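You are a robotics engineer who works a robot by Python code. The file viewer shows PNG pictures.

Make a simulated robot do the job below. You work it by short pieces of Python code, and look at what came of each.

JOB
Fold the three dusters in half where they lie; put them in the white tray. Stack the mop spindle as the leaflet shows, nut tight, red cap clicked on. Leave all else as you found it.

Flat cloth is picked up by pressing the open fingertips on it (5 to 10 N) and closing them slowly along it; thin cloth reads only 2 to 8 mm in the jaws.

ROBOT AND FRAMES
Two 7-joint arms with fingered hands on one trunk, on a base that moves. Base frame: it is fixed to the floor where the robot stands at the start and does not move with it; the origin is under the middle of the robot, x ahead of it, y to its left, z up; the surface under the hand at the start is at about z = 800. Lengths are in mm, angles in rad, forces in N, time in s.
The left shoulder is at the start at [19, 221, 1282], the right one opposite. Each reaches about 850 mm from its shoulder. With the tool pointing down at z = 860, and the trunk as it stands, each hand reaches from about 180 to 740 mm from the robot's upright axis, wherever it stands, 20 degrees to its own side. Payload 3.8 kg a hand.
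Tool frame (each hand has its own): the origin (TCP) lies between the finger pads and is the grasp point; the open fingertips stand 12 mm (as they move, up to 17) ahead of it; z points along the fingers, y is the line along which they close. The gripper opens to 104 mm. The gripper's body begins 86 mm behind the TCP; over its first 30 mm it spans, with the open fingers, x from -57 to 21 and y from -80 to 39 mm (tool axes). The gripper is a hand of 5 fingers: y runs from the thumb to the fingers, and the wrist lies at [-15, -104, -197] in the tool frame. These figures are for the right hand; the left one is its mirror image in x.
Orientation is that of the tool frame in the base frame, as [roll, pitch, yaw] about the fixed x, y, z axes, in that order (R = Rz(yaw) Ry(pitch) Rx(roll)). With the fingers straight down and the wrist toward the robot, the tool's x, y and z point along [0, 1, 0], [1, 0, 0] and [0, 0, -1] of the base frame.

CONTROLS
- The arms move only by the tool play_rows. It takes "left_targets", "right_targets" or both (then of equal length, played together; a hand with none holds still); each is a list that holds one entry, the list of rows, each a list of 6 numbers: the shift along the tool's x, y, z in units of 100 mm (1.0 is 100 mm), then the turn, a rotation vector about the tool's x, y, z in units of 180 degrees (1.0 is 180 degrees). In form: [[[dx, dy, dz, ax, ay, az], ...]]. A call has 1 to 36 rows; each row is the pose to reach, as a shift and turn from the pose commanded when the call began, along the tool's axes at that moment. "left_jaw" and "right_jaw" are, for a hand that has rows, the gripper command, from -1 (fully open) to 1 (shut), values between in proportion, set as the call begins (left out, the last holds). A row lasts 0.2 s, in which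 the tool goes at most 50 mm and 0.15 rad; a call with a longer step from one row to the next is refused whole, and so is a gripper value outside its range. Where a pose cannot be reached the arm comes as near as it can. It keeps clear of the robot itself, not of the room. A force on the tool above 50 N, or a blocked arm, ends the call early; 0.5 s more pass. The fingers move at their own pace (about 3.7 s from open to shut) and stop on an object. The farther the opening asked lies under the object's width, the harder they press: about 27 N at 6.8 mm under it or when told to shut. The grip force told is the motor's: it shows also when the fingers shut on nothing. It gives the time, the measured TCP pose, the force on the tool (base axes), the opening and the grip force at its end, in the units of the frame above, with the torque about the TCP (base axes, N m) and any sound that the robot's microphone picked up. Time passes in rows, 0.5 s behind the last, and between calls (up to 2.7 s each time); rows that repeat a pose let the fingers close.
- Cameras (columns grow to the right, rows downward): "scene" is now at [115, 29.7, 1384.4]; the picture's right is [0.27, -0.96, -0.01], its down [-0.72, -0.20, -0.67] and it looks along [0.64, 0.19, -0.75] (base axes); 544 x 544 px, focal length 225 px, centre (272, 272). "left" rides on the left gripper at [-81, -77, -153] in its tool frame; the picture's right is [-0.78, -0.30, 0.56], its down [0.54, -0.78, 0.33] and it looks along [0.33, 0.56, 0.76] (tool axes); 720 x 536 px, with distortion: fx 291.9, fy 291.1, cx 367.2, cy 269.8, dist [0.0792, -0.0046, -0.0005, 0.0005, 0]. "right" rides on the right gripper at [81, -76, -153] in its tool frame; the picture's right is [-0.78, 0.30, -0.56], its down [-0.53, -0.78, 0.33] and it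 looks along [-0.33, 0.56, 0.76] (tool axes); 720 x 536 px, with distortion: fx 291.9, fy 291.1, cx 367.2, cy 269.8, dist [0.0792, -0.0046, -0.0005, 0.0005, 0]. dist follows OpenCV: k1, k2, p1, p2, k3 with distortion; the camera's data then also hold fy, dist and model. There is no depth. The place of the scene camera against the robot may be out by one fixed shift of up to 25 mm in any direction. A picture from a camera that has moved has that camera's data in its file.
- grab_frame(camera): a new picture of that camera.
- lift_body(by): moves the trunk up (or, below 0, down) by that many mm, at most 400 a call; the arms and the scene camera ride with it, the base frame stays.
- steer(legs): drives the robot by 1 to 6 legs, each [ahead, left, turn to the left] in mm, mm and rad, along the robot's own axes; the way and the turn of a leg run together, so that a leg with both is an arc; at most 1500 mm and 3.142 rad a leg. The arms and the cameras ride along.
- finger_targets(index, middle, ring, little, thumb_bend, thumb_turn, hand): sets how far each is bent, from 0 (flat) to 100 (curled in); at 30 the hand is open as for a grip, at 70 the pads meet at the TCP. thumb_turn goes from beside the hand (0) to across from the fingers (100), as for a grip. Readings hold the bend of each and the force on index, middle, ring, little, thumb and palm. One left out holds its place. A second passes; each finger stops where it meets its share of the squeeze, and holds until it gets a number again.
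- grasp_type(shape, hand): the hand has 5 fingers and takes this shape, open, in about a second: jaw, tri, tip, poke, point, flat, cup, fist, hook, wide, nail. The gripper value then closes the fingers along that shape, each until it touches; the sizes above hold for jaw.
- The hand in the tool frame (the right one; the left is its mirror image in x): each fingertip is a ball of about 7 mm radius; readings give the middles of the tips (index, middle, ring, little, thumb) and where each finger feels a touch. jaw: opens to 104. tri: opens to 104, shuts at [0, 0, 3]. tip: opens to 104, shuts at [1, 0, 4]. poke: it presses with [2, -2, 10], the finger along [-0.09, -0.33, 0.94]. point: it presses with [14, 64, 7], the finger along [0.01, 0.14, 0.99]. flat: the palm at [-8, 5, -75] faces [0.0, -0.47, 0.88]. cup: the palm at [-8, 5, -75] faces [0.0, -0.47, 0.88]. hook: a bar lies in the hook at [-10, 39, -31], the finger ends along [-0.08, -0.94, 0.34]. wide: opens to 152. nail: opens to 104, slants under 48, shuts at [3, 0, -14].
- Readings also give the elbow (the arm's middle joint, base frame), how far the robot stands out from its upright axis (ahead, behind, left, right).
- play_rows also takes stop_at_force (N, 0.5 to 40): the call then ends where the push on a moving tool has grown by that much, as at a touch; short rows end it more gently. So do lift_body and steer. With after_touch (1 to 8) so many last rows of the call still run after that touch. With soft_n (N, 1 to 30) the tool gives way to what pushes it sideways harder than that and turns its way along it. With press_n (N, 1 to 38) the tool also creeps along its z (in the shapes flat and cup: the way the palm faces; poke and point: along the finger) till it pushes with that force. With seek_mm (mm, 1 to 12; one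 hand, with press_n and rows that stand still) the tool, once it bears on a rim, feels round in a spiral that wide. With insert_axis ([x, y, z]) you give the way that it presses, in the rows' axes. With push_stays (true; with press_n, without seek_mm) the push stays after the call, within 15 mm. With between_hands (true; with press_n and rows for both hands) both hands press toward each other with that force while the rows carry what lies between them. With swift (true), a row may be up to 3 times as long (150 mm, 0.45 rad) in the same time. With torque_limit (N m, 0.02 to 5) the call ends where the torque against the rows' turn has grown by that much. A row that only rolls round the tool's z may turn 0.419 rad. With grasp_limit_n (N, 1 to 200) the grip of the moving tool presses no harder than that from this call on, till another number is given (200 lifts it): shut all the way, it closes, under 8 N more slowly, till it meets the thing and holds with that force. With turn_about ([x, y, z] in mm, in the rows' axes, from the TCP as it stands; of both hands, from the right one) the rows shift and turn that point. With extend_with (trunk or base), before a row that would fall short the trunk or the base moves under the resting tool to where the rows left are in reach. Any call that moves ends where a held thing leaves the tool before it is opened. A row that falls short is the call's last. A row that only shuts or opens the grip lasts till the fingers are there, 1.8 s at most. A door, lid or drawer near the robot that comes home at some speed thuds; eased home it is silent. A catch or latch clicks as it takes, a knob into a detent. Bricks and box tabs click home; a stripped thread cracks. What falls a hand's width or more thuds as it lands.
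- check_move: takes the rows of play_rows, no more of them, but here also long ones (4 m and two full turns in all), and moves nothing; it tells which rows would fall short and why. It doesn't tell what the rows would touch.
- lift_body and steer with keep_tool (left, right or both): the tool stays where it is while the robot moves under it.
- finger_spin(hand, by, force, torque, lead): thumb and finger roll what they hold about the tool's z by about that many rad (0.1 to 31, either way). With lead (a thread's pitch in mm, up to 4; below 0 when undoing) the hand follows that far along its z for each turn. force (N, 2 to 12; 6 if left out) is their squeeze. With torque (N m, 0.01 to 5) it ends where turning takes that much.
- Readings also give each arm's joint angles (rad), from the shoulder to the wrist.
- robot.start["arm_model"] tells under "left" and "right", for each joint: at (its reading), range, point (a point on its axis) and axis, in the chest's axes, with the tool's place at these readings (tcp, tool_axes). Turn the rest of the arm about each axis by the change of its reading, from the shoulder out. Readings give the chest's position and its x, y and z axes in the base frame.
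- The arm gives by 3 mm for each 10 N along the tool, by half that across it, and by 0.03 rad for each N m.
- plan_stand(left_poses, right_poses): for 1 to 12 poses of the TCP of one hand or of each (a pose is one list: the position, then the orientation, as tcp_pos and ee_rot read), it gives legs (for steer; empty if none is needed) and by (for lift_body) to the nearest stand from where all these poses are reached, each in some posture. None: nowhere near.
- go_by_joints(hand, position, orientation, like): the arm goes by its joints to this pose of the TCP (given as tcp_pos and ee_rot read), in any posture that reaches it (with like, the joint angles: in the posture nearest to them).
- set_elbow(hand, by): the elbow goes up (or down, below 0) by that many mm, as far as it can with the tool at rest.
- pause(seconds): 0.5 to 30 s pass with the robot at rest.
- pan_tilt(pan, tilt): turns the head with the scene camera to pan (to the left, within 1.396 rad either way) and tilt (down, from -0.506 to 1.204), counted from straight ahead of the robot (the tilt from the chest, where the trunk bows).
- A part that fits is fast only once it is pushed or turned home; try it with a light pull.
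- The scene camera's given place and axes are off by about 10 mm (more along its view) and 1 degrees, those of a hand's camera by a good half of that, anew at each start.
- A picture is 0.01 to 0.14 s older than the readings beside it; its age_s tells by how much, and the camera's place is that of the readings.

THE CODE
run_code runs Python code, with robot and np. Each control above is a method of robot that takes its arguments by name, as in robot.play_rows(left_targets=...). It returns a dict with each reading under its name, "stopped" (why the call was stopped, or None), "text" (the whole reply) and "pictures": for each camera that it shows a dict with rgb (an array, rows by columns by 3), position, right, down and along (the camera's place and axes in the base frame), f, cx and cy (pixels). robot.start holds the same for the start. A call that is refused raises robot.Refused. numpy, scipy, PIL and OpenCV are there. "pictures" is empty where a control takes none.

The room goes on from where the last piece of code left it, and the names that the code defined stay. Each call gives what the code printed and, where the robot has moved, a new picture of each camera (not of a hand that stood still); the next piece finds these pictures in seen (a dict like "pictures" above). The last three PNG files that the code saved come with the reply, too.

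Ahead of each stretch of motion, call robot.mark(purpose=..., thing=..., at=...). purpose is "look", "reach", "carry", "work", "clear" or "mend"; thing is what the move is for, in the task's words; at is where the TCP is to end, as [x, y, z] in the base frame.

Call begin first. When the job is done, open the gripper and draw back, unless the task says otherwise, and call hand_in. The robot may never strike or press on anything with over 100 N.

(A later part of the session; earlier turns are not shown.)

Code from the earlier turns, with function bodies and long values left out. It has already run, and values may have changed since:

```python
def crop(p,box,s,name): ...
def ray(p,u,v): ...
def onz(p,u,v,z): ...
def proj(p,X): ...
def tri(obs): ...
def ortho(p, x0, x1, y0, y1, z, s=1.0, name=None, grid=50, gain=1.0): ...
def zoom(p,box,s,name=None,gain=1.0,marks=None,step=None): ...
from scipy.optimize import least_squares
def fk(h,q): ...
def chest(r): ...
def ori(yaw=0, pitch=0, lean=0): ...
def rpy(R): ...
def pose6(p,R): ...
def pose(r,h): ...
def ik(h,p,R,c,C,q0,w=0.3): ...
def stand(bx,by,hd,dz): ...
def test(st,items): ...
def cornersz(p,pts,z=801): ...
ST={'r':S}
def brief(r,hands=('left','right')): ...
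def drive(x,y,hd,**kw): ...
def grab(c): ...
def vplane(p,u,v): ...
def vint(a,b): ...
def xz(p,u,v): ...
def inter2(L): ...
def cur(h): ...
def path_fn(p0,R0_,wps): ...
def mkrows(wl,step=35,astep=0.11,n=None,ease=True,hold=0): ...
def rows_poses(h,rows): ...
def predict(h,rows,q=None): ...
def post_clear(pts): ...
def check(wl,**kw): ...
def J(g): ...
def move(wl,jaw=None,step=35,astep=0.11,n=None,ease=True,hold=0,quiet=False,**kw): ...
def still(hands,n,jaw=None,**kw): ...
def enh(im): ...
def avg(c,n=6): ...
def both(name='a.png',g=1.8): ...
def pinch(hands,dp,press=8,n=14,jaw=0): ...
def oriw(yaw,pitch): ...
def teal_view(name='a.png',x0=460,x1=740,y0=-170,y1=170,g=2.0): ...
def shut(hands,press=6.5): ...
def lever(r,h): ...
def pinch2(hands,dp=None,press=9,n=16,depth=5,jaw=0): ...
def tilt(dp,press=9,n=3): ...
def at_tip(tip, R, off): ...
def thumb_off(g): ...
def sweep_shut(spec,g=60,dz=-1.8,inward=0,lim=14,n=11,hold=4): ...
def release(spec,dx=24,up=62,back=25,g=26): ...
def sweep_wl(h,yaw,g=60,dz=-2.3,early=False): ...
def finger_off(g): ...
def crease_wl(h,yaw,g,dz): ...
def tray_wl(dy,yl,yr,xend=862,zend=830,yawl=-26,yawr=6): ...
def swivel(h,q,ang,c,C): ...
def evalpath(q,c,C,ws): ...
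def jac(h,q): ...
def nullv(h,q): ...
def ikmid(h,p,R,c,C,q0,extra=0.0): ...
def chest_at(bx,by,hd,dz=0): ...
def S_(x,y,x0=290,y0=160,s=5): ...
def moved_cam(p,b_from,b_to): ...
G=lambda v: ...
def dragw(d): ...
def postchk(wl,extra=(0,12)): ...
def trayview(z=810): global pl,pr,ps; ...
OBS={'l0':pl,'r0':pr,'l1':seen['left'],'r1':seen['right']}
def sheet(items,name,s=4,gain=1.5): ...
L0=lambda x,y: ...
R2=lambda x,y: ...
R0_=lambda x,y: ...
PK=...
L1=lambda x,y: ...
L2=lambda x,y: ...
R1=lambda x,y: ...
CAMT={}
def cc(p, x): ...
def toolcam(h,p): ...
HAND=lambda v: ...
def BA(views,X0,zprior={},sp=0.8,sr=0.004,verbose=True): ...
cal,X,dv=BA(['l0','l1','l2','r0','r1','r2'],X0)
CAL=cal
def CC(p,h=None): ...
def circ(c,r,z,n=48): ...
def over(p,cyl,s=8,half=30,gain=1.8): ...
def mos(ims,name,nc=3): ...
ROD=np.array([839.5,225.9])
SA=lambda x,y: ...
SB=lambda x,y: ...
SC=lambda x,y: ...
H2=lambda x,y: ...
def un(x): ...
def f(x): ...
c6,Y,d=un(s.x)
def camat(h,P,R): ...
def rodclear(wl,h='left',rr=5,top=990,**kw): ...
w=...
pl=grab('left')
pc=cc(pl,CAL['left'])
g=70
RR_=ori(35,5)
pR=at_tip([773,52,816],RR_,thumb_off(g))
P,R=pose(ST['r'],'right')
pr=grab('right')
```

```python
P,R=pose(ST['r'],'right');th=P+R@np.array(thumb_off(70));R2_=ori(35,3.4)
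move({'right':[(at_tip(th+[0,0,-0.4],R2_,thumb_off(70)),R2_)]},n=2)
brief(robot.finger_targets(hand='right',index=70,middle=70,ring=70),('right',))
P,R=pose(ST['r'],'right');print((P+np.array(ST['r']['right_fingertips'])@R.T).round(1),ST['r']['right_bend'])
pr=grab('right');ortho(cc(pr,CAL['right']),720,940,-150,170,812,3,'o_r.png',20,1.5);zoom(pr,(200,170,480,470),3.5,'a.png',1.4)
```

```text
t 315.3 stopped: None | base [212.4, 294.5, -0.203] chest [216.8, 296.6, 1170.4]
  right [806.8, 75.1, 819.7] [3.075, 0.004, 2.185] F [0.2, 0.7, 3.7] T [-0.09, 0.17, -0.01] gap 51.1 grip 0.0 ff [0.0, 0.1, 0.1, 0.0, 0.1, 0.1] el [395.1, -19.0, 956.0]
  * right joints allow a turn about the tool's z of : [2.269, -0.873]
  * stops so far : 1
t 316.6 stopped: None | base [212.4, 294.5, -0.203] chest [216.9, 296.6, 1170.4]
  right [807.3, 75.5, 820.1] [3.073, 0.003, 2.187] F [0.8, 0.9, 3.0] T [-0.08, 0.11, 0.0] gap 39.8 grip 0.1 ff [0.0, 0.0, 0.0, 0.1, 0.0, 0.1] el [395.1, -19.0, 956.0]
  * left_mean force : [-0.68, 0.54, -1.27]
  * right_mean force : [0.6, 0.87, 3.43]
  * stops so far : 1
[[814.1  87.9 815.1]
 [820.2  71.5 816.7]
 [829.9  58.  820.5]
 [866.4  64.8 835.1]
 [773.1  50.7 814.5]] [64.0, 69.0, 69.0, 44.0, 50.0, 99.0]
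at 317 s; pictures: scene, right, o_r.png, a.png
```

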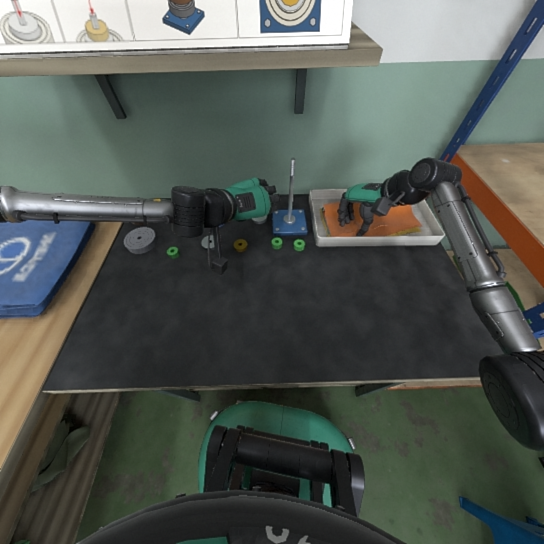

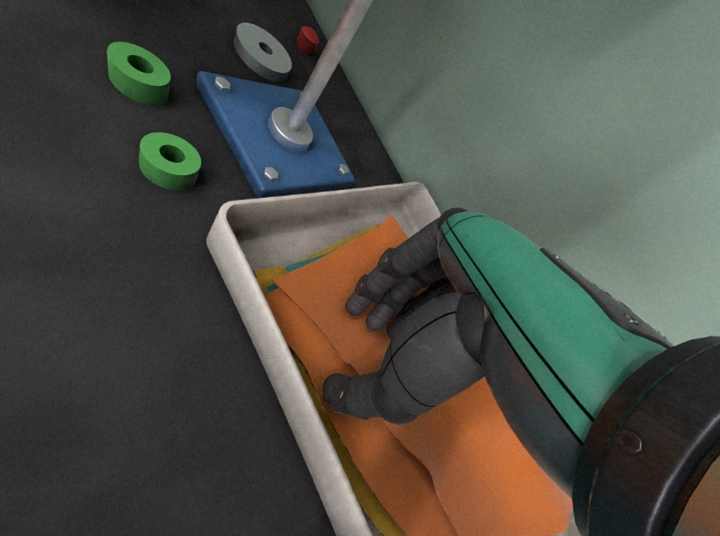

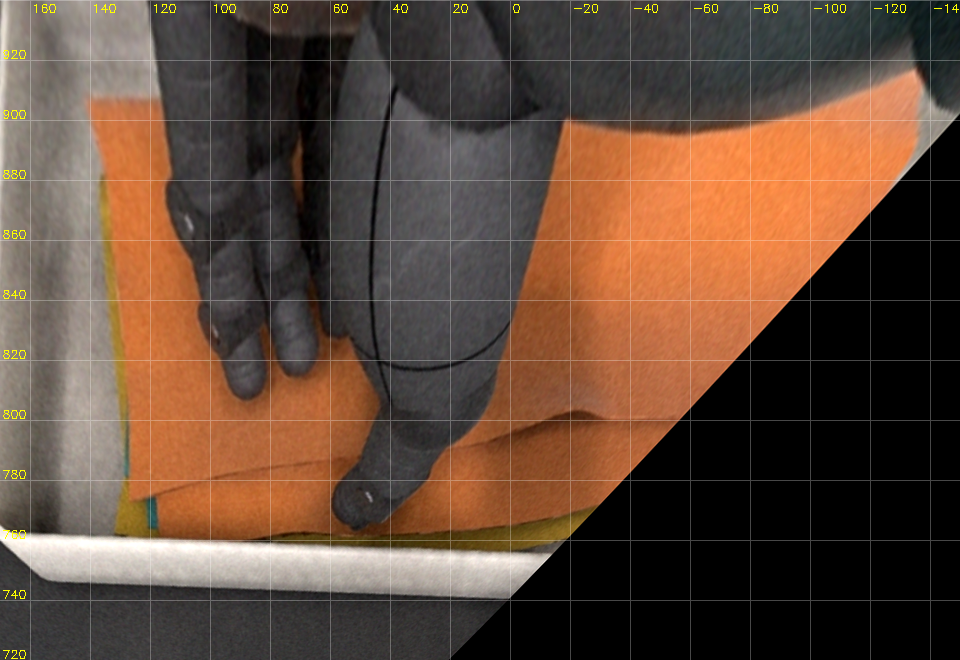

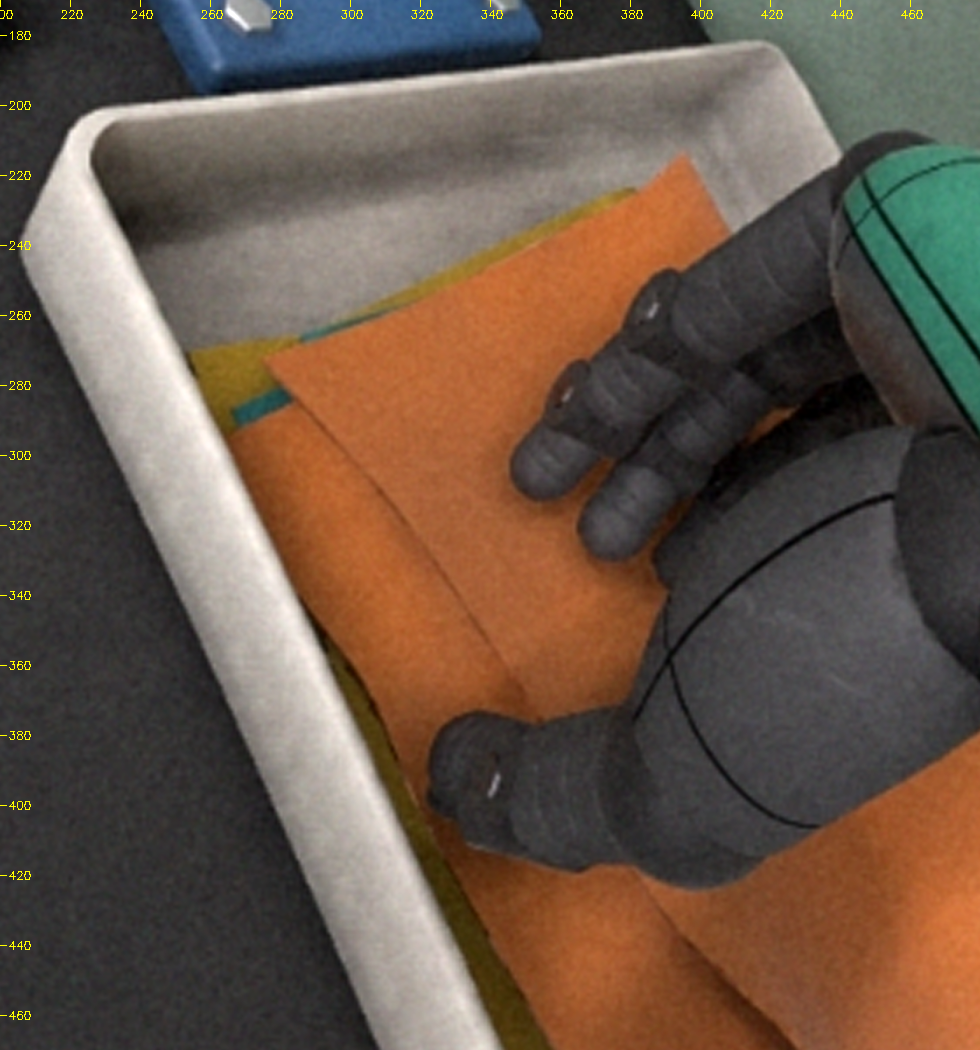

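```python
brief(robot.finger_targets(hand='right',index=79,middle=79,ring=79),('right',))
P,R=pose(ST['r'],'right');print((P+np.array(ST['r']['right_fingertips'])@R.T).round(1),ST['r']['right_bend'])
pr=grab('right');ortho(cc(pr,CAL['right']),720,940,-150,170,812,3,'o_r.png',20,1.5);zoom(pr,(200,170,480,470),3.5,'a.png',1.4)
```

```text
t 318.2 stopped: None | base [212.4, 294.5, -0.203] chest [216.9, 296.5, 1170.4]
  right [807.1, 75.2, 819.8] [3.077, 0.004, 2.187] F [0.4, 0.7, 3.0] T [-0.12, 0.17, 0.0] gap 25.0 grip 0.1 ff [0.0, 0.0, 0.0, 0.0, 0.0, 0.0] el [395.1, -19.0, 956.0]
  * left_mean force : [-0.69, 0.54, -1.26]
  * right_mean force : [0.42, 0.69, 2.94]
  * stops so far : 1
[[802.5  79.3 820.3]
 [808.7  63.8 825.2]
 [816.3  49.8 829.4]
 [866.4  64.2 835.4]
 [772.9  50.4 814.4]] [74.0, 76.0, 76.0, 44.0, 50.0, 100.0]
at 318 s; pictures: scene, right, o_r.png, a.png
```

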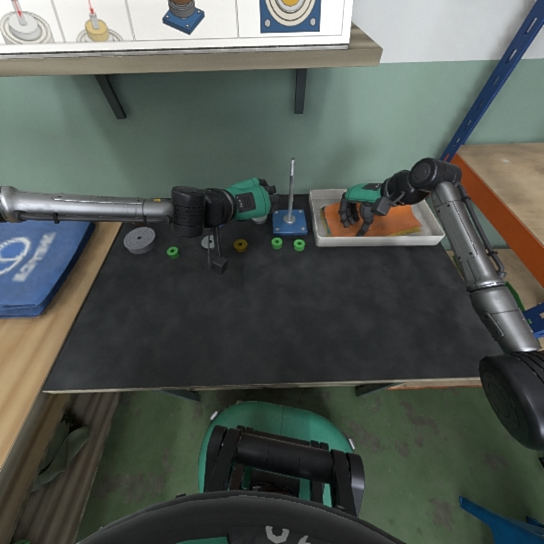

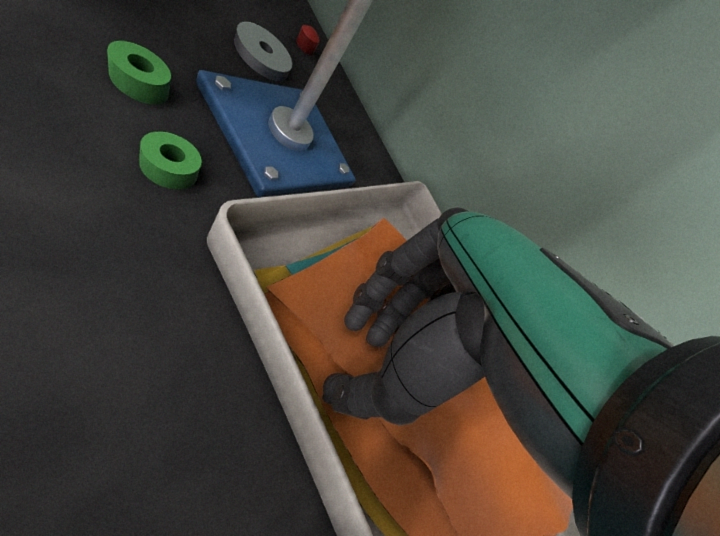

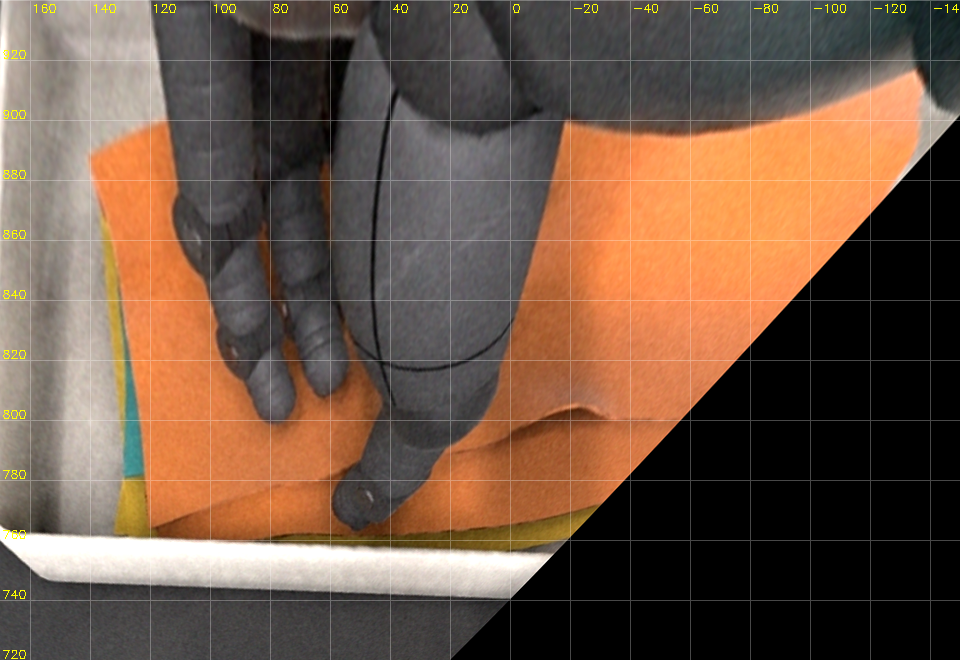

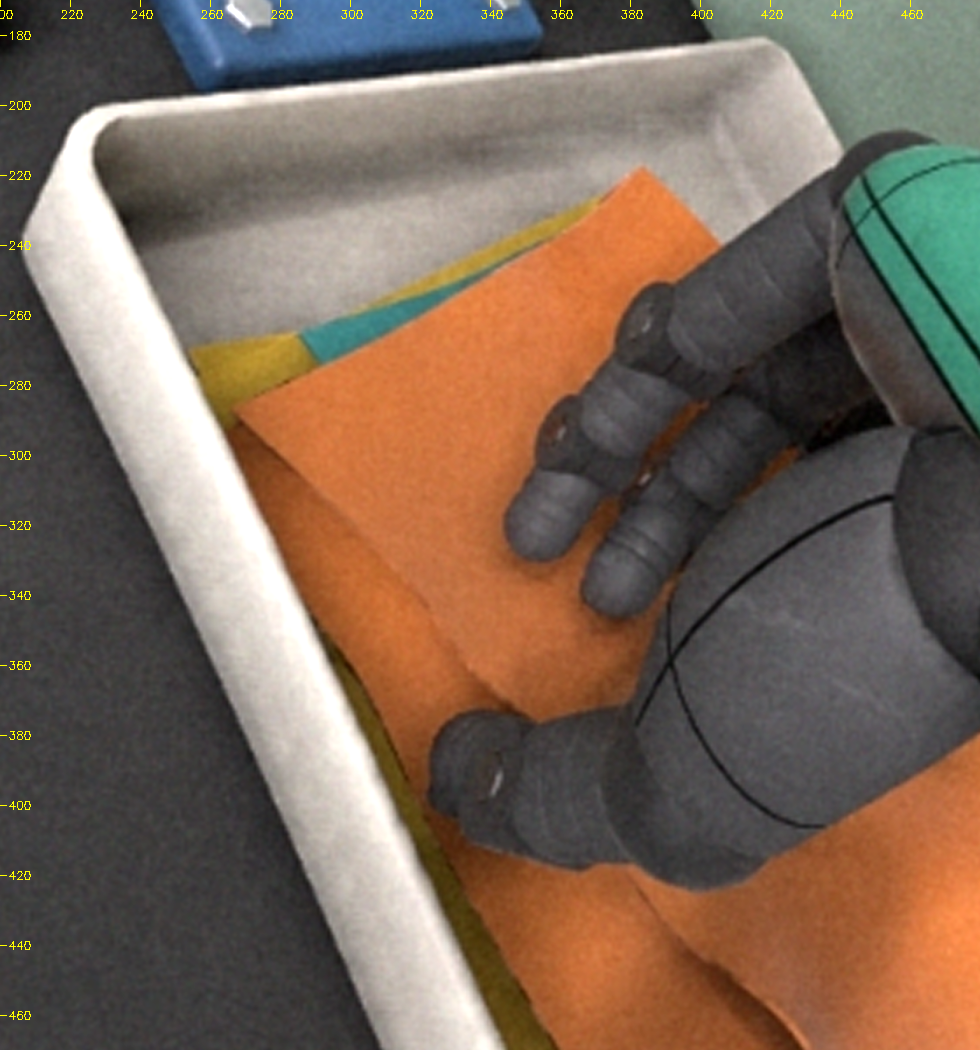

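```python
P,R=pose(ST['r'],'right')
robot.mark(purpose="clear",thing="orange duster",at=[825,50,890])
move({'right':[(P+[1,0,26],R),([826,48,892],ori(30,10,0))]},n=5)
pr=grab('right');ortho(cc(pr,CAL['right']),720,940,-150,170,812,3,'o_r.png',20,1.5)
PO=np.array([885,38,932.]);RO=ori(25,70,12);p_=camat('right',PO,RO)
print(p_['position'],proj(p_,[np.r_[ROD,z] for z in (818,880,950,984,1010)]).round())
wo={'right':[([852,40,915],ori(28,40,6)),(PO,RO)]};check(wo,step=30);postchk(wo)
pl=avg('left',6);OBS['l3']=pl
zoom(pl,(380,70,600,410),4,'a.png',2.2)
```

```text
t 319.0 stopped: stopped in row 3 (right hand): the held thing left the tool; the commanded pose is now the measured one | base [212.4, 294.5, -0.203] chest [217.1, 296.3, 1170.4]
  right [810.8, 72.3, 861.0] [3.061, 0.002, 2.178] F [0.3, 0.3, 0.1] T [-0.04, 0.05, 0.0] gap 21.1 grip 0.0 ff [0.0, 0.0, 0.0, 0.1, 0.0, 0.0] el [403.1, -25.1, 965.0]
  * right joints allow a turn about the tool's z of : [2.443, -0.873]
  * stops so far : 1
  * stopped in row 3 (right hand) : the held thing left the tool; the commanded pose is now the measured one
[699.64   2.02 915.4 ] [[-98. 378.]
 [  7. 266.]
 [ 93. 168.]
 [127. 128.]
 [151.  98.]]
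13 rows; every row is in reach
right fingertips at the last pose, as now bent (base frame): [[875.0, 37.0, 928.0], [878.0, 21.0, 929.0], [885.0, 7.0, 927.0], [914.0, 2.0, 974.0], [873.0, 33.0, 892.0]]
  right maxerr 0.0 q [ 0.83 -0.    0.3   0.78  1.78 -1.09 -1.79] elbow [416.  22. 962.] post 132
   [852  40 915] err 0.0 elbow [366. -43. 944.] post [120, 107] [ 0.68  0.3  -0.19  1.3   1.36 -0.82 -0.9 ]
   [885.  38. 932.] err 0.0 elbow [428.  43. 970.] post [155, 148] [ 0.87 -0.11  0.56  0.78  1.51 -1.19 -1.78]
at 319 s; pictures: scene, right, o_r.png, a.png
```

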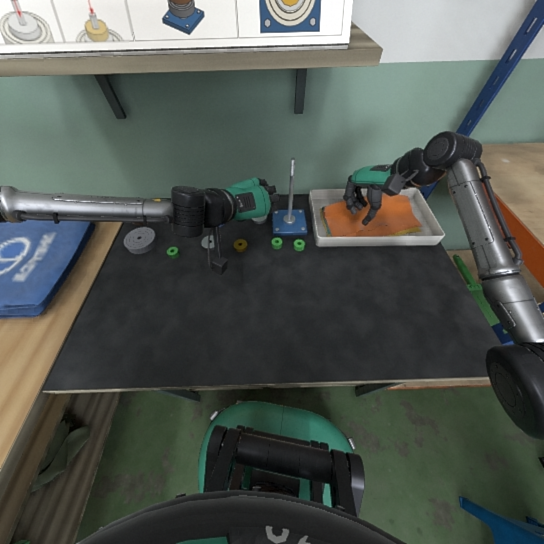

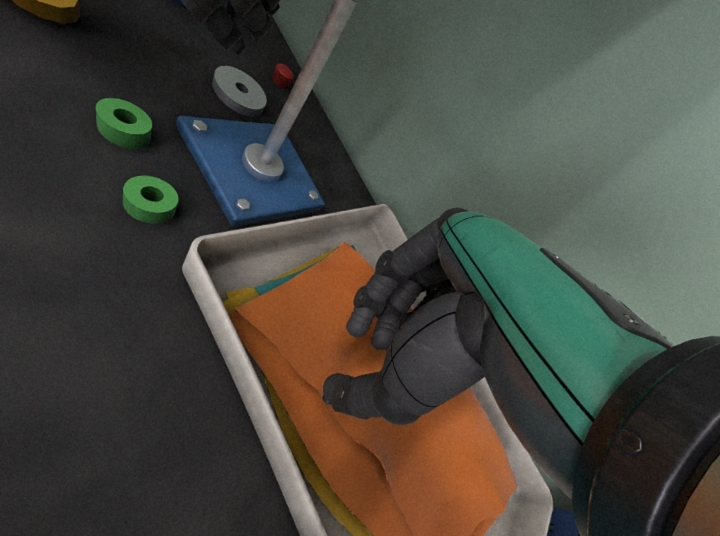

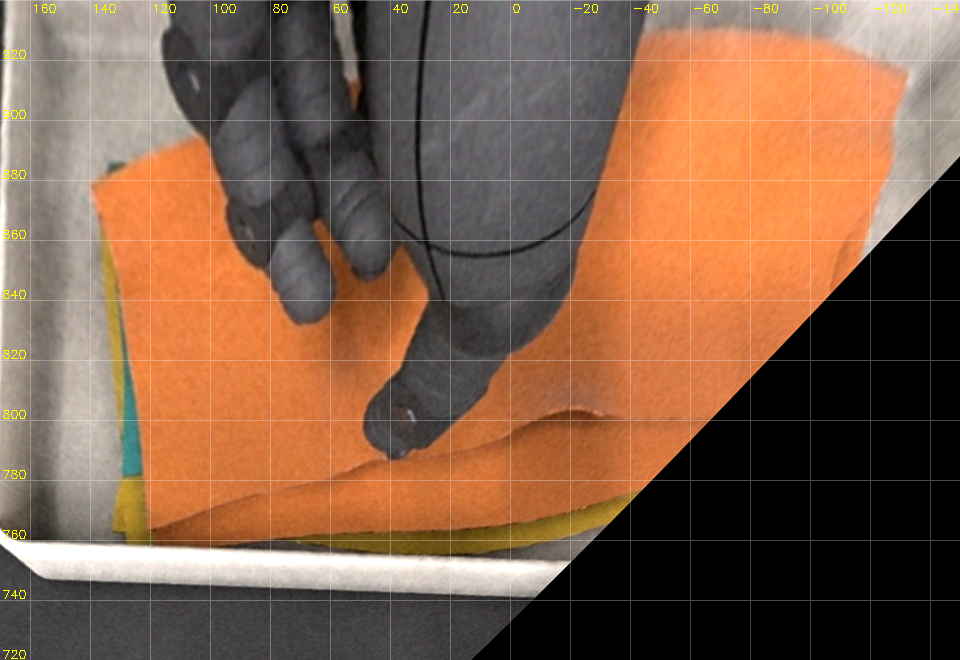

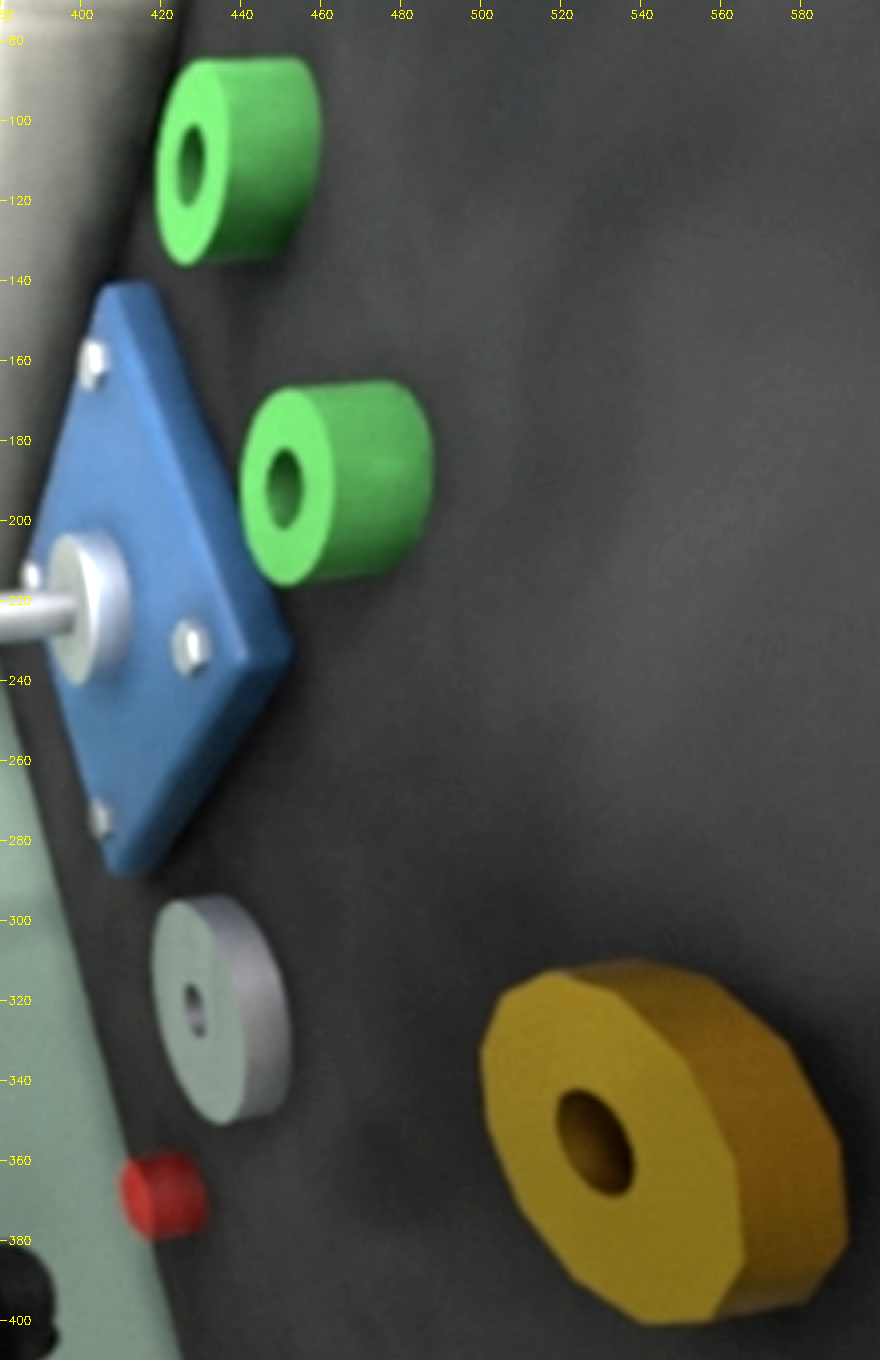

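```python
L3=lambda x,y:(380+x/4,70+y/4)
PK['l3']={'g1':L3(192,166),'g2':L3(285,489),'bNR':L3(91,364),'bNL':L3(189,647),'bFL':L3(99,820),'w1':L3(196,1010),'nut':L3(595,1141),'cap':L3(137,1198)}
def resect(p,h,obs,Xs,sp=3,sr=0.008,base=None):
    base=CAL[h] if base is None else base
    f=lambda x: np.r_[x[:3]/sp,x[3:]/sr,np.concatenate([(proj(cc(p,base+x),Xs[k])[0]-uv)/0.4 for k,uv in obs.items()])]
    s=least_squares(f,np.zeros(6),x_scale='jac');return cc(p,base+s.x),s.x,s.fun[6:]*0.4
def camM(p): return np.array(p['position']),np.stack([p['right'],p['down'],p['along']],1)
def told(pt,ptold,Xw):   # a true point in the hand's told coordinates
    a,A=camM(pt);b_,B_=camM(ptold);return (np.atleast_2d(Xw)-a)@A@B_.T+b_
pt,x,res=resect(pl,'left',PK['l3'],X);print(x[:3].round(1),np.degrees(x[3:]).round(2),res.round(1))
pc=cc(pl,CAL['left'])
for k in ('w1','g2','nut'): print(k,X[k].round(1),told(pt,pc,X[k]).round(1))
print('rod',told(pt,pc,[np.r_[ROD,818],np.r_[ROD,984]]).round(1))
print(ST['r']['left_fingertips'],ST['r']['left_finger_gap'])
mos([over(pt,[(X['w1'],22,807),(X['w1'],5.3,807),(X['w1'],22,798)],s=6,half=40),over(pt,[(X['g2'],13.3,811.6),(X['g2'],5.3,811.6),(X['g2'],13.3,798)],s=6,half=40),over(pt,[(X['nut'],17,811.8),(X['nut'],5,811.8),(X['nut'],17,800)],s=4,half=60),
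     over(pt,[(X['cap'],8.5,812.5),(X['cap'],8.5,798)],s=8,half=30),over(pt,[(ROD,16,817.7),(ROD,4.8,850)],s=6,half=40),over(pt,[(ROD,4.8,984),(ROD,4.8,975)],s=8,half=30)],'a.png',3)
```

```text
[0.8 0.1 1.2] [ 0.73 -0.72 -0.76] [ 0.1  0.3  0.1 -0.3 -0.   0.3 -0.7 -0.2  0.  -0.1 -0.1 -0.1  0.2  0.2  0.2 -0.4]
w1 [865.6 308.5 807. ] [[865.  312.9 806.3]]
g2 [763.5 263.3 811.6] [[763.4 266.5 810.3]]
nut [759.8 356.2 811.8] [[758.6 359.3 812.3]]
rod [[839.9 229.9 815.8]
 [840.3 226.7 981.8]]
[[-6.3, 37.0, 3.7], [10.8, 37.7, 4.5], [27.5, 36.6, -0.3], [41.7, 39.0, -11.2], [-0.1, -38.6, 2.8]] 58.6
at 319 s; pictures: a.png
```

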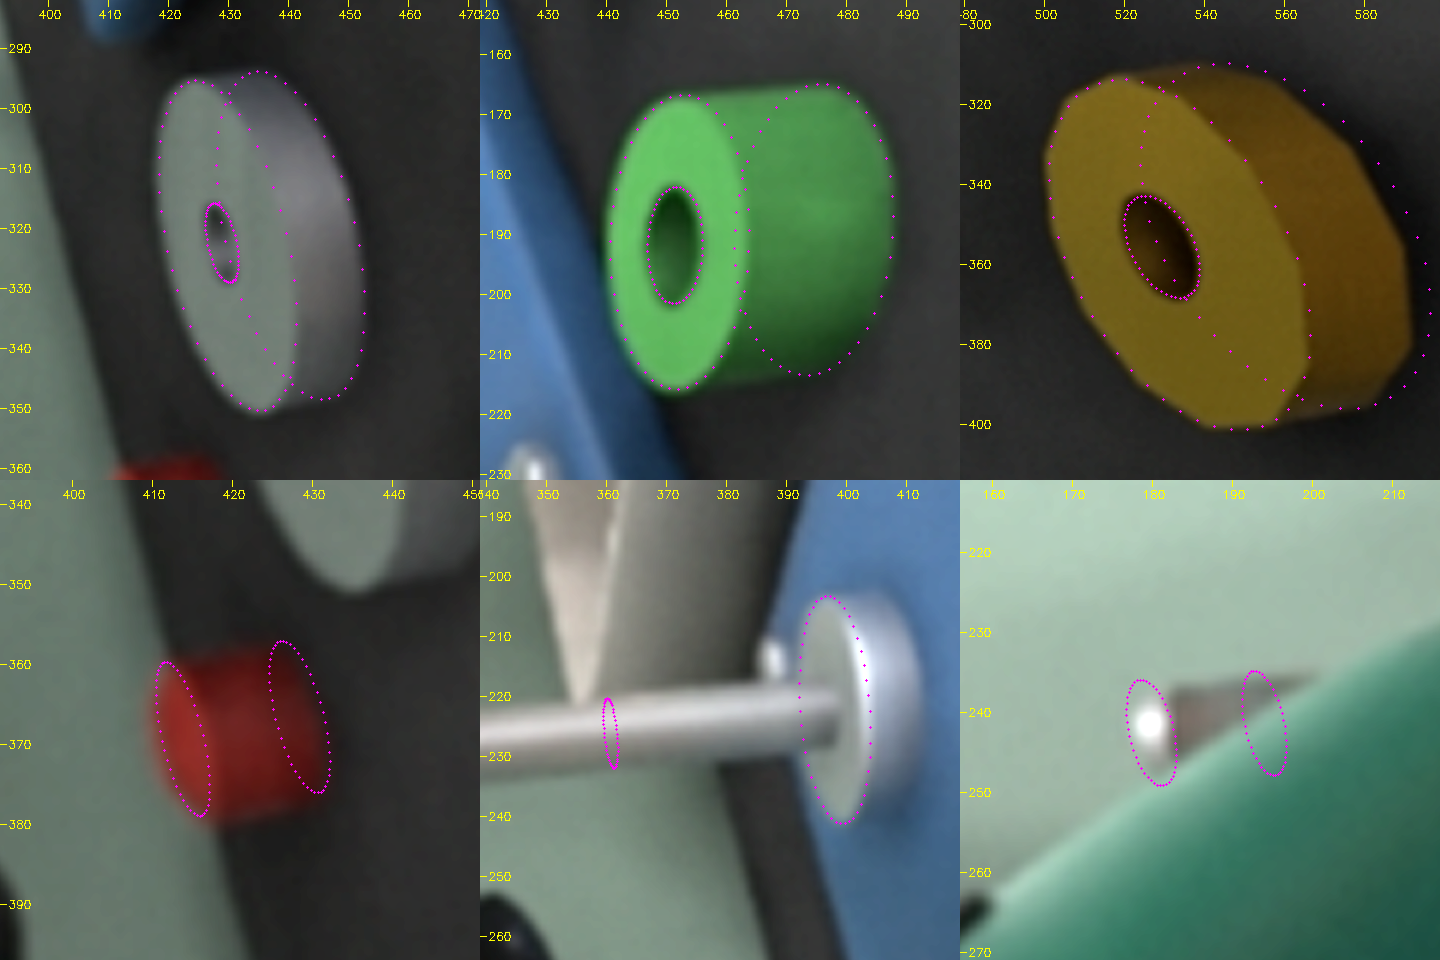

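```python
MID=np.array([-3.1,0,3.3])
def gpose(xy,z,R,dy=0): return np.r_[xy[:2],z]-R@(MID+[0,dy,0])
c,C=chest(ST['r'])
for yaw in (-110,-120,-130):
    RW1=ori(yaw,4.5,50);Pg=gpose([865,312.9],805.4,RW1,1.0)
    w={'left':[([852,318,852],ori((yaw-80)/2-10,4.5,50)),(Pg+[0,0,22],RW1),(Pg,RW1)]}
    check(w,step=20)
    tips=Pg+np.array([[-6.3,33,3.7],[10.8,33,4.5],[27.5,33,-0.3],[0,-33,2.8]])@RW1.T;print((tips-[-0.6,4.4,-0.7]).round(1),'cam',(Pg+RW1@CAMT['left'][0]).round(),'rod',rodclear(w,step=20))
    rows=mkrows(w,step=20)['left'];print(np.array([o[0] for o in predict('left',rows)]).round(2)[::2])
```

```text
8 rows; every row is in reach
left fingertips at the last pose, as now bent (base frame): [[851.0, 280.0, 806.0], [862.0, 277.0, 819.0], [869.0, 275.0, 834.0], [869.0, 275.0, 853.0], [880.0, 349.0, 806.0]]
  left maxerr 0.0 q [ 1.49  0.79 -1.95  1.34  0.06  0.33  0.26] elbow [ 551.  647. 1110.] post 601
[[853.  278.9 805.9]
 [864.2 275.9 818.5]
 [871.3 274.6 834.3]
 [878.8 340.  806.1]] cam [734. 446. 840.] rod 37.238224153836455
[[ 1.59  0.95 -1.94  1.87  0.09 -0.43  0.45]
 [ 1.65  0.95 -2.01  1.75  0.09 -0.13  0.39]
 [ 1.64  0.89 -2.03  1.57  0.05  0.15  0.36]
 [ 1.55  0.81 -1.99  1.38  0.05  0.32  0.3 ]]
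9 rows; every row is in reach
left fingertips at the last pose, as now bent (base frame): [[846.0, 282.0, 806.0], [856.0, 278.0, 819.0], [862.0, 275.0, 834.0], [863.0, 275.0, 853.0], [886.0, 346.0, 805.0]]
  left maxerr 0.0 q [ 1.51  0.73 -2.    1.18  0.04  0.59  0.23] elbow [ 560.  630. 1112.] post 601
[[848.  281.6 805.9]
 [858.6 276.6 818.5]
 [865.3 274.2 834.3]
 [884.  337.2 806.1]] cam [759. 467. 840.] rod 34.55281493263293
[[ 1.59  0.95 -1.93  1.87  0.09 -0.43  0.45]
 [ 1.65  0.95 -2.01  1.75  0.09 -0.12  0.39]
 [ 1.66  0.89 -2.05  1.56  0.05  0.21  0.35]
 [ 1.6   0.78 -2.04  1.29  0.02  0.53  0.3 ]
 [ 1.51  0.73 -2.    1.18  0.04  0.59  0.23]]
12 rows; every row is in reach
left fingertips at the last pose, as now bent (base frame): [[841.0, 286.0, 806.0], [850.0, 280.0, 819.0], [856.0, 276.0, 834.0], [856.0, 276.0, 853.0], [891.0, 342.0, 806.0]]
  left maxerr 0.0 q [ 1.5   0.64 -2.03  0.96  0.02  0.86  0.19] elbow [ 570.  605. 1106.] post 599
[[843.6 285.  805.9]
 [853.1 278.3 818.5]
 [859.3 274.7 834.3]
 [888.8 333.6 806.1]] cam [787. 483. 840.] rod 34.367949876671226
[[ 1.59  0.95 -1.93  1.88  0.09 -0.45  0.46]
 [ 1.64  0.96 -1.99  1.79  0.09 -0.2   0.4 ]
 [ 1.67  0.92 -2.06  1.64  0.07  0.09  0.37]
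 [ 1.66  0.86 -2.06  1.45  0.03  0.39  0.33]
 [ 1.6   0.74 -2.05  1.17  0.01  0.72  0.27]
 [ 1.55  0.66 -2.04  1.01  0.01  0.85  0.22]]
at 319 s; pictures: scene
```

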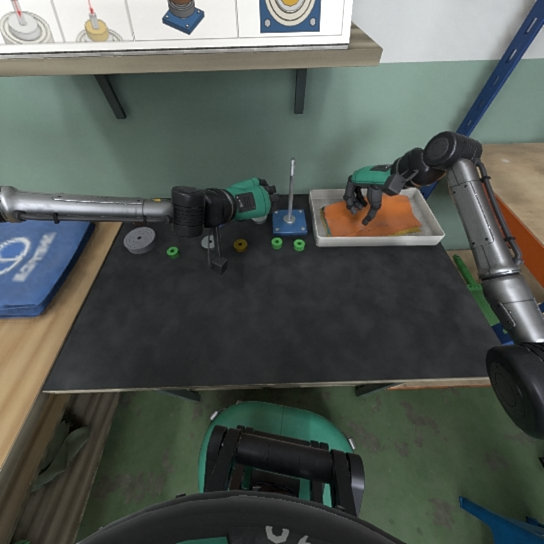

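```python
RW1=ori(-122,4.5,50);Pg=gpose([865,312.9],805.4,RW1,0.5)
robot.mark(purpose="reach",thing="washer",at=[float(v) for v in Pg])
P,R=pose(ST['r'],'right')
w={'left':[([850,319,856],ori(-108,4.5,50)),(Pg+[0,0,16],RW1)],'right':[([826,55,896],ori(31,15,2)),([855,40,920],ori(28,44,6)),(PO,RO)]}
check(w,step=22)
move(w,jaw={'left':53,'right':20},step=22)
pl=avg('left',5);pr=avg('right',5);pc=cc(pl,CAL['left'])
zoom(pl,(270,130,510,440),4,'a.png',2.2,marks=np.vstack([proj(pc,circ([865,312.9],22,806.3)),proj(pc,circ([865,312.9],22,797.3))]))
zoom(pr,(0,40,240,300),4,'b.png',1.3,marks=np.vstack([proj(cc(pr,CAL['right']),circ(ROD,4.8,z)) for z in (945,984)]))
```

```text
15 rows; every row is in reach
left fingertips at the last pose, as now bent (base frame): [[844.0, 283.0, 822.0], [854.0, 278.0, 835.0], [861.0, 275.0, 850.0], [861.0, 274.0, 869.0], [887.0, 345.0, 821.0]]
right fingertips at the last pose, as now bent (base frame): [[875.0, 37.0, 928.0], [878.0, 21.0, 929.0], [885.0, 7.0, 927.0], [914.0, 2.0, 974.0], [873.0, 33.0, 892.0]]
  left maxerr 0.0 q [ 1.56  0.74 -2.03  1.18  0.03  0.63  0.25] elbow [ 562.  631. 1122.] post 596
  right maxerr 0.0 q [ 0.83 -0.    0.3   0.78  1.78 -1.09 -1.79] elbow [416.  21. 962.] post 132
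t 322.5 stopped: None | base [212.4, 294.5, -0.203] chest [217.4, 296.3, 1170.5]
  left [864.9, 313.9, 825.7] [3.017, -0.87, -0.466] F [0.1, 0.6, -1.7] T [-0.23, -0.04, -0.05] gap 53.0 grip 0.1 ff [0.1, 0.1, 0.0, 0.0, 0.0, 0.0] el [562.1, 629.9, 1123.9]
  right [884.9, 37.7, 931.6] [1.913, -0.07, 2.203] F [-1.7, 0.7, 1.2] T [-0.09, 0.22, -0.21] gap 20.0 grip 0.2 ff [0.0, 0.0, 0.0, 0.0, 0.0, 0.0] el [407.0, 1.9, 958.8]
  * left joints allow a turn about the tool's z of : [3.491, -1.396]
  * right joints allow a turn about the tool's z of : [0.698, -0.349]
  * stops so far : 1
at 323 s; pictures: scene, right, left, a.png, b.png
```

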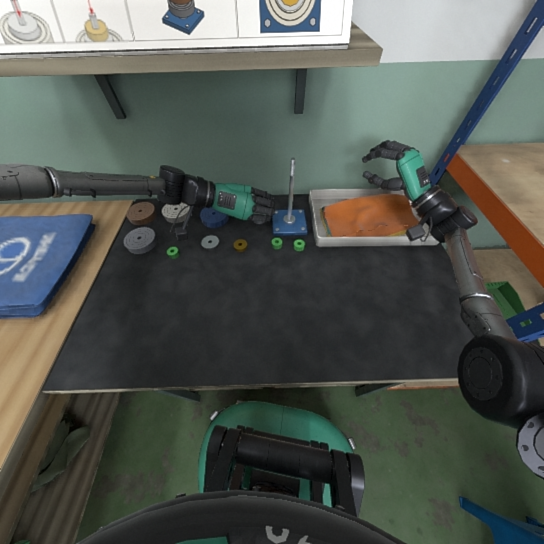

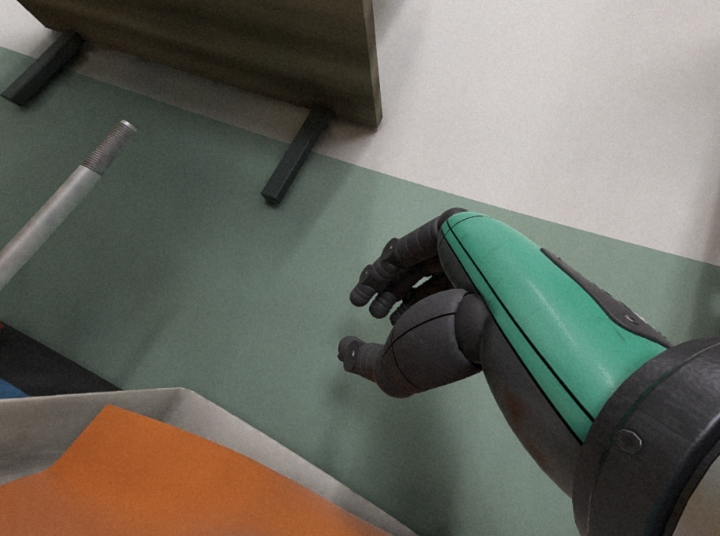

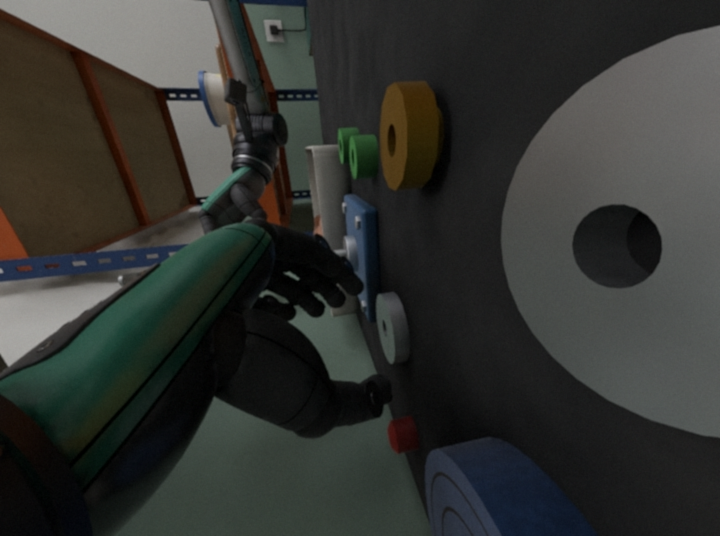

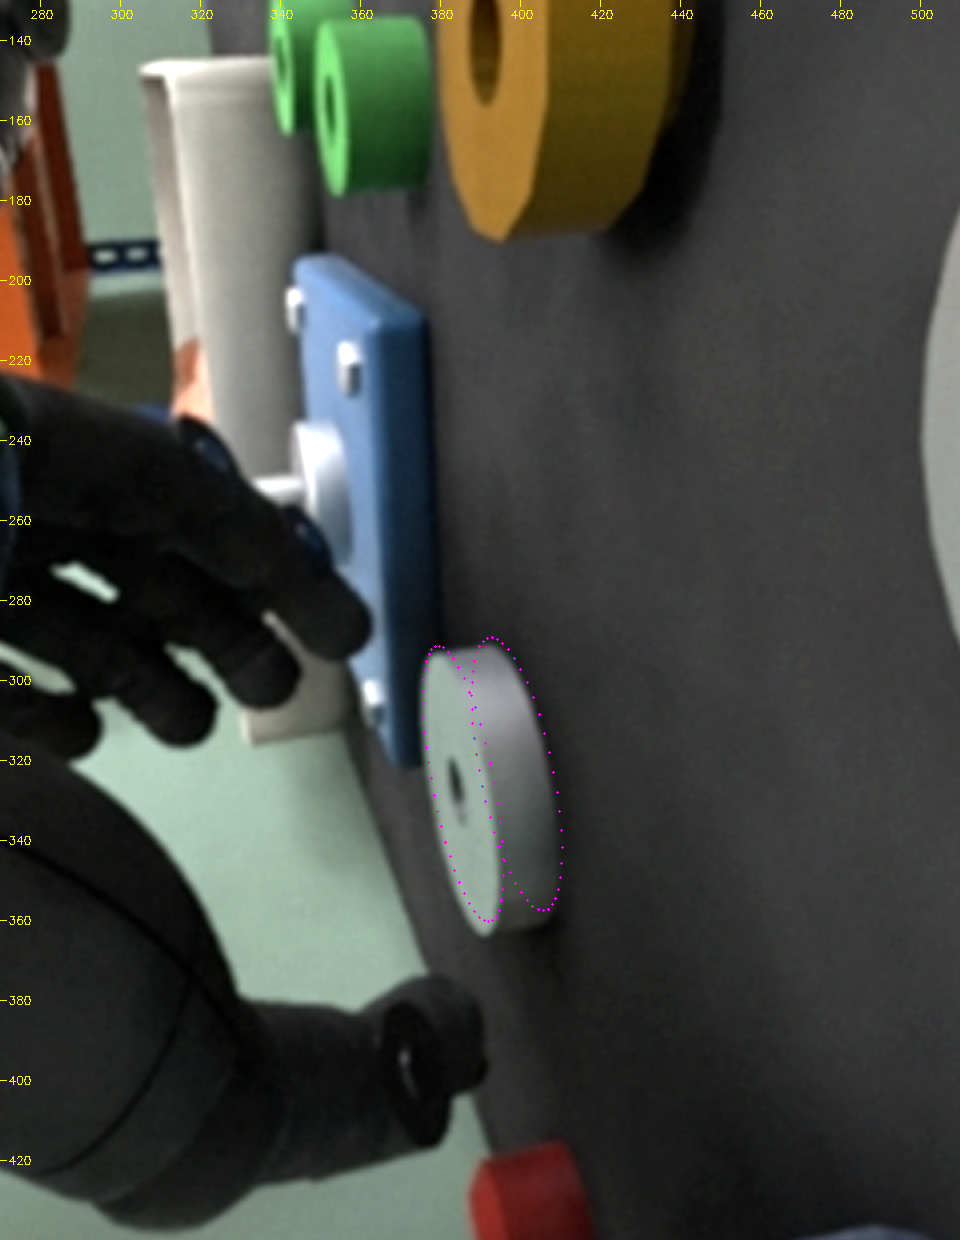

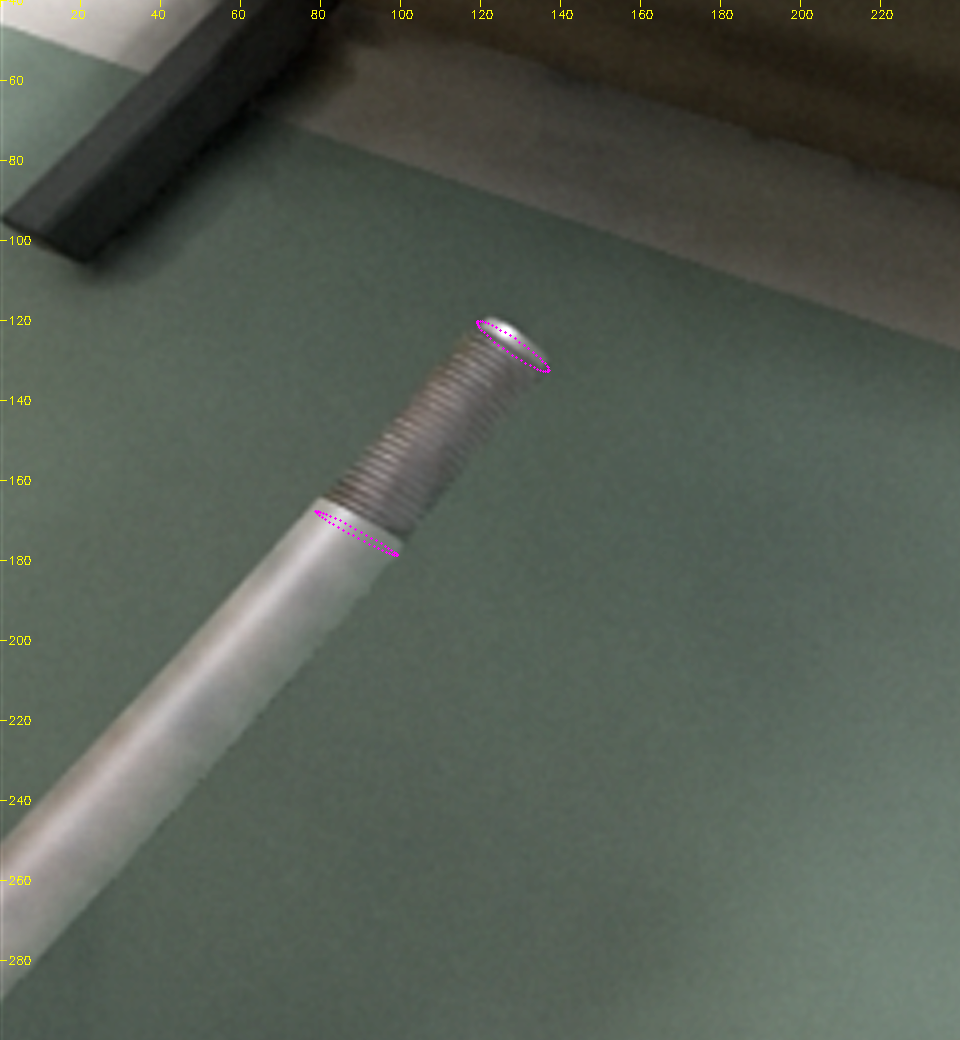

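```python
L4=lambda x,y:(270+x/4,130+y/4);OBS['l4']=pl;OBS['robs']=pr
PK['l4']={'bNR':L4(291,308),'bNL':L4(344,367),'bFL':L4(370,702),'w1':L4(457,791),'g2':L4(332,107),'g1':L4(283,65),'nut':L4(486,42)}
pt,x,res=resect(pl,'left',PK['l4'],X);print(x[:3].round(1),np.degrees(x[3:]).round(2),res.round(1))
w1t=told(pt,pc,X['w1'])[0];print('w1 told',w1t.round(1))
X['w2']=onz(pt,616.5,246,807);print('w2',X['w2'].round(1),Y['w2'].round(1))
mos([over(pt,[(X['w1'],22,807),(X['w1'],5.3,807),(X['w1'],22,798)],s=6,half=45),over(pt,[(X['w2'],22,807),(X['w2'],5.3,807),(X['w2'],5.3,798)],s=1.2,half=225,gain=1.3),over(pt,[(Y['blue'],36,814),(Y['blue'],36,798)],s=1.5,half=180)],'a.png',3)
```

```text
[ 4.4 -0.   6.6] [ 0.5  -1.75 -0.4 ] [ 0.6  0.2 -0.2 -0.1 -0.   0.3 -0.1 -0.5 -0.6  0.2 -0.3 -0.3  0.5  0.1]
w1 told [864.6 315.8 807.5]
w2 [777.4 435.9 807. ] [776.  434.7 807. ]
at 323 s; pictures: a.png
```

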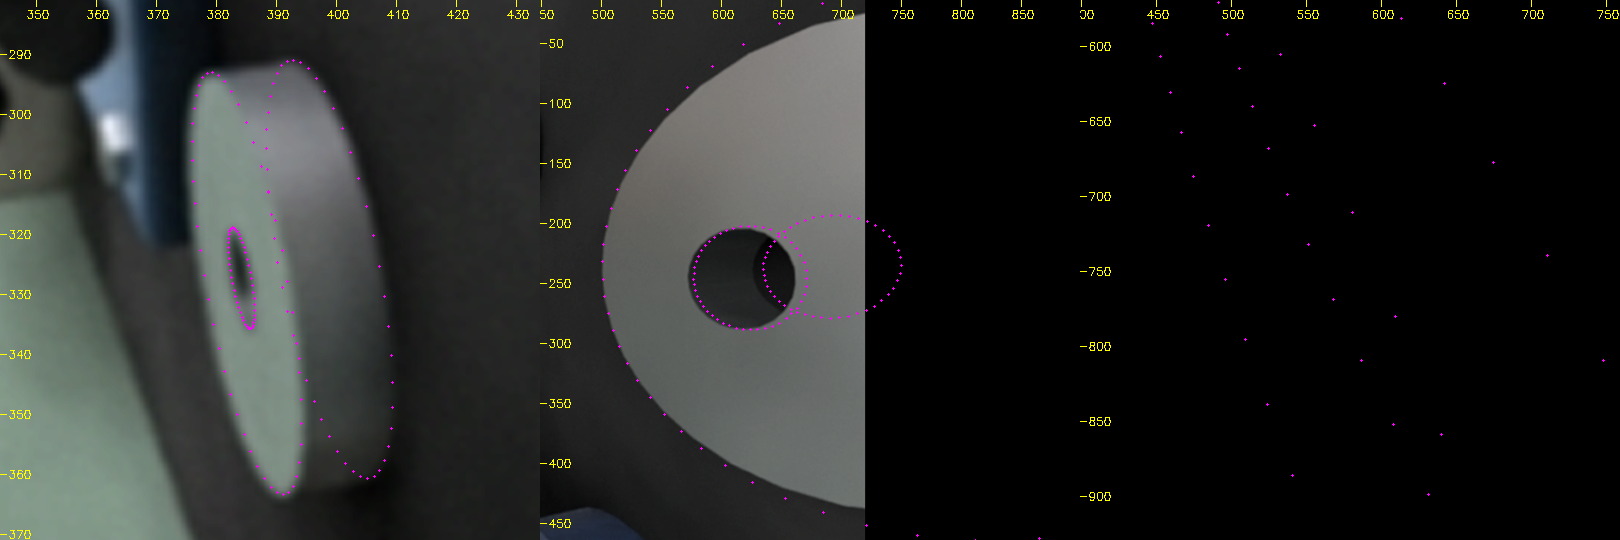

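```python
Pg=gpose(w1t,806.2,RW1,0.3)
move({'left':[(Pg+[0,0,8],RW1),(Pg,RW1)]},n=3,stop_at_force=3)
pl=grab('left');i1=zoom(pl,(300,230,450,430),4,None,2.4)
still(('left',),4,jaw=37,grasp_limit_n=14)
pl=grab('left');i2=zoom(pl,(300,230,450,430),4,None,2.4);mos([i1,i2],'a.png',2);print(ST['r']['left_fingertips'])
```

```text
t 323.7 stopped: None | base [212.4, 294.5, -0.203] chest [216.7, 296.4, 1170.5]
  left [864.2, 316.8, 812.0] [3.02, -0.873, -0.467] F [-0.7, 0.5, 0.7] T [-0.12, -0.1, 0.01] gap 52.8 grip 0.1 ff [0.0, 0.1, 0.1, 0.0, 2.4, 0.0] el [561.9, 628.2, 1115.1]
  * left_touch : [None, None, None, None, [-1.1, -38.2, 11.6]]
  * left joints allow a turn about the tool's z of : [3.491, -1.571]
  * stops so far : 1
t 325.6 stopped: None | base [212.4, 294.4, -0.203] chest [216.8, 296.2, 1170.5]
  left [863.7, 316.3, 811.5] [3.014, -0.87, -0.463] F [-0.5, -0.6, 0.8] T [-0.22, -0.07, -0.01] gap 36.1 grip 1.0 ff [2.9, 0.1, 0.0, 0.1, 3.1, 0.0] el [562.1, 628.1, 1114.0]
  * left_mean force : [-0.46, 0.64, 0.91]
  * left_touch : [[-5.3, 24.9, 8.3], None, None, None, [-0.1, -24.5, 7.8]]
  * right_mean force : [-1.95, 0.55, 1.39]
  * left joints allow a turn about the tool's z of : [3.491, -1.571]
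  * stops so far : 1
[[-6.1, 27.6, 3.9], [11.0, 23.2, 3.6], [27.0, 18.8, -0.7], [42.0, 22.4, -11.7], [0.9, -25.9, 3.2]]
at 326 s; pictures: scene, left, a.png
```

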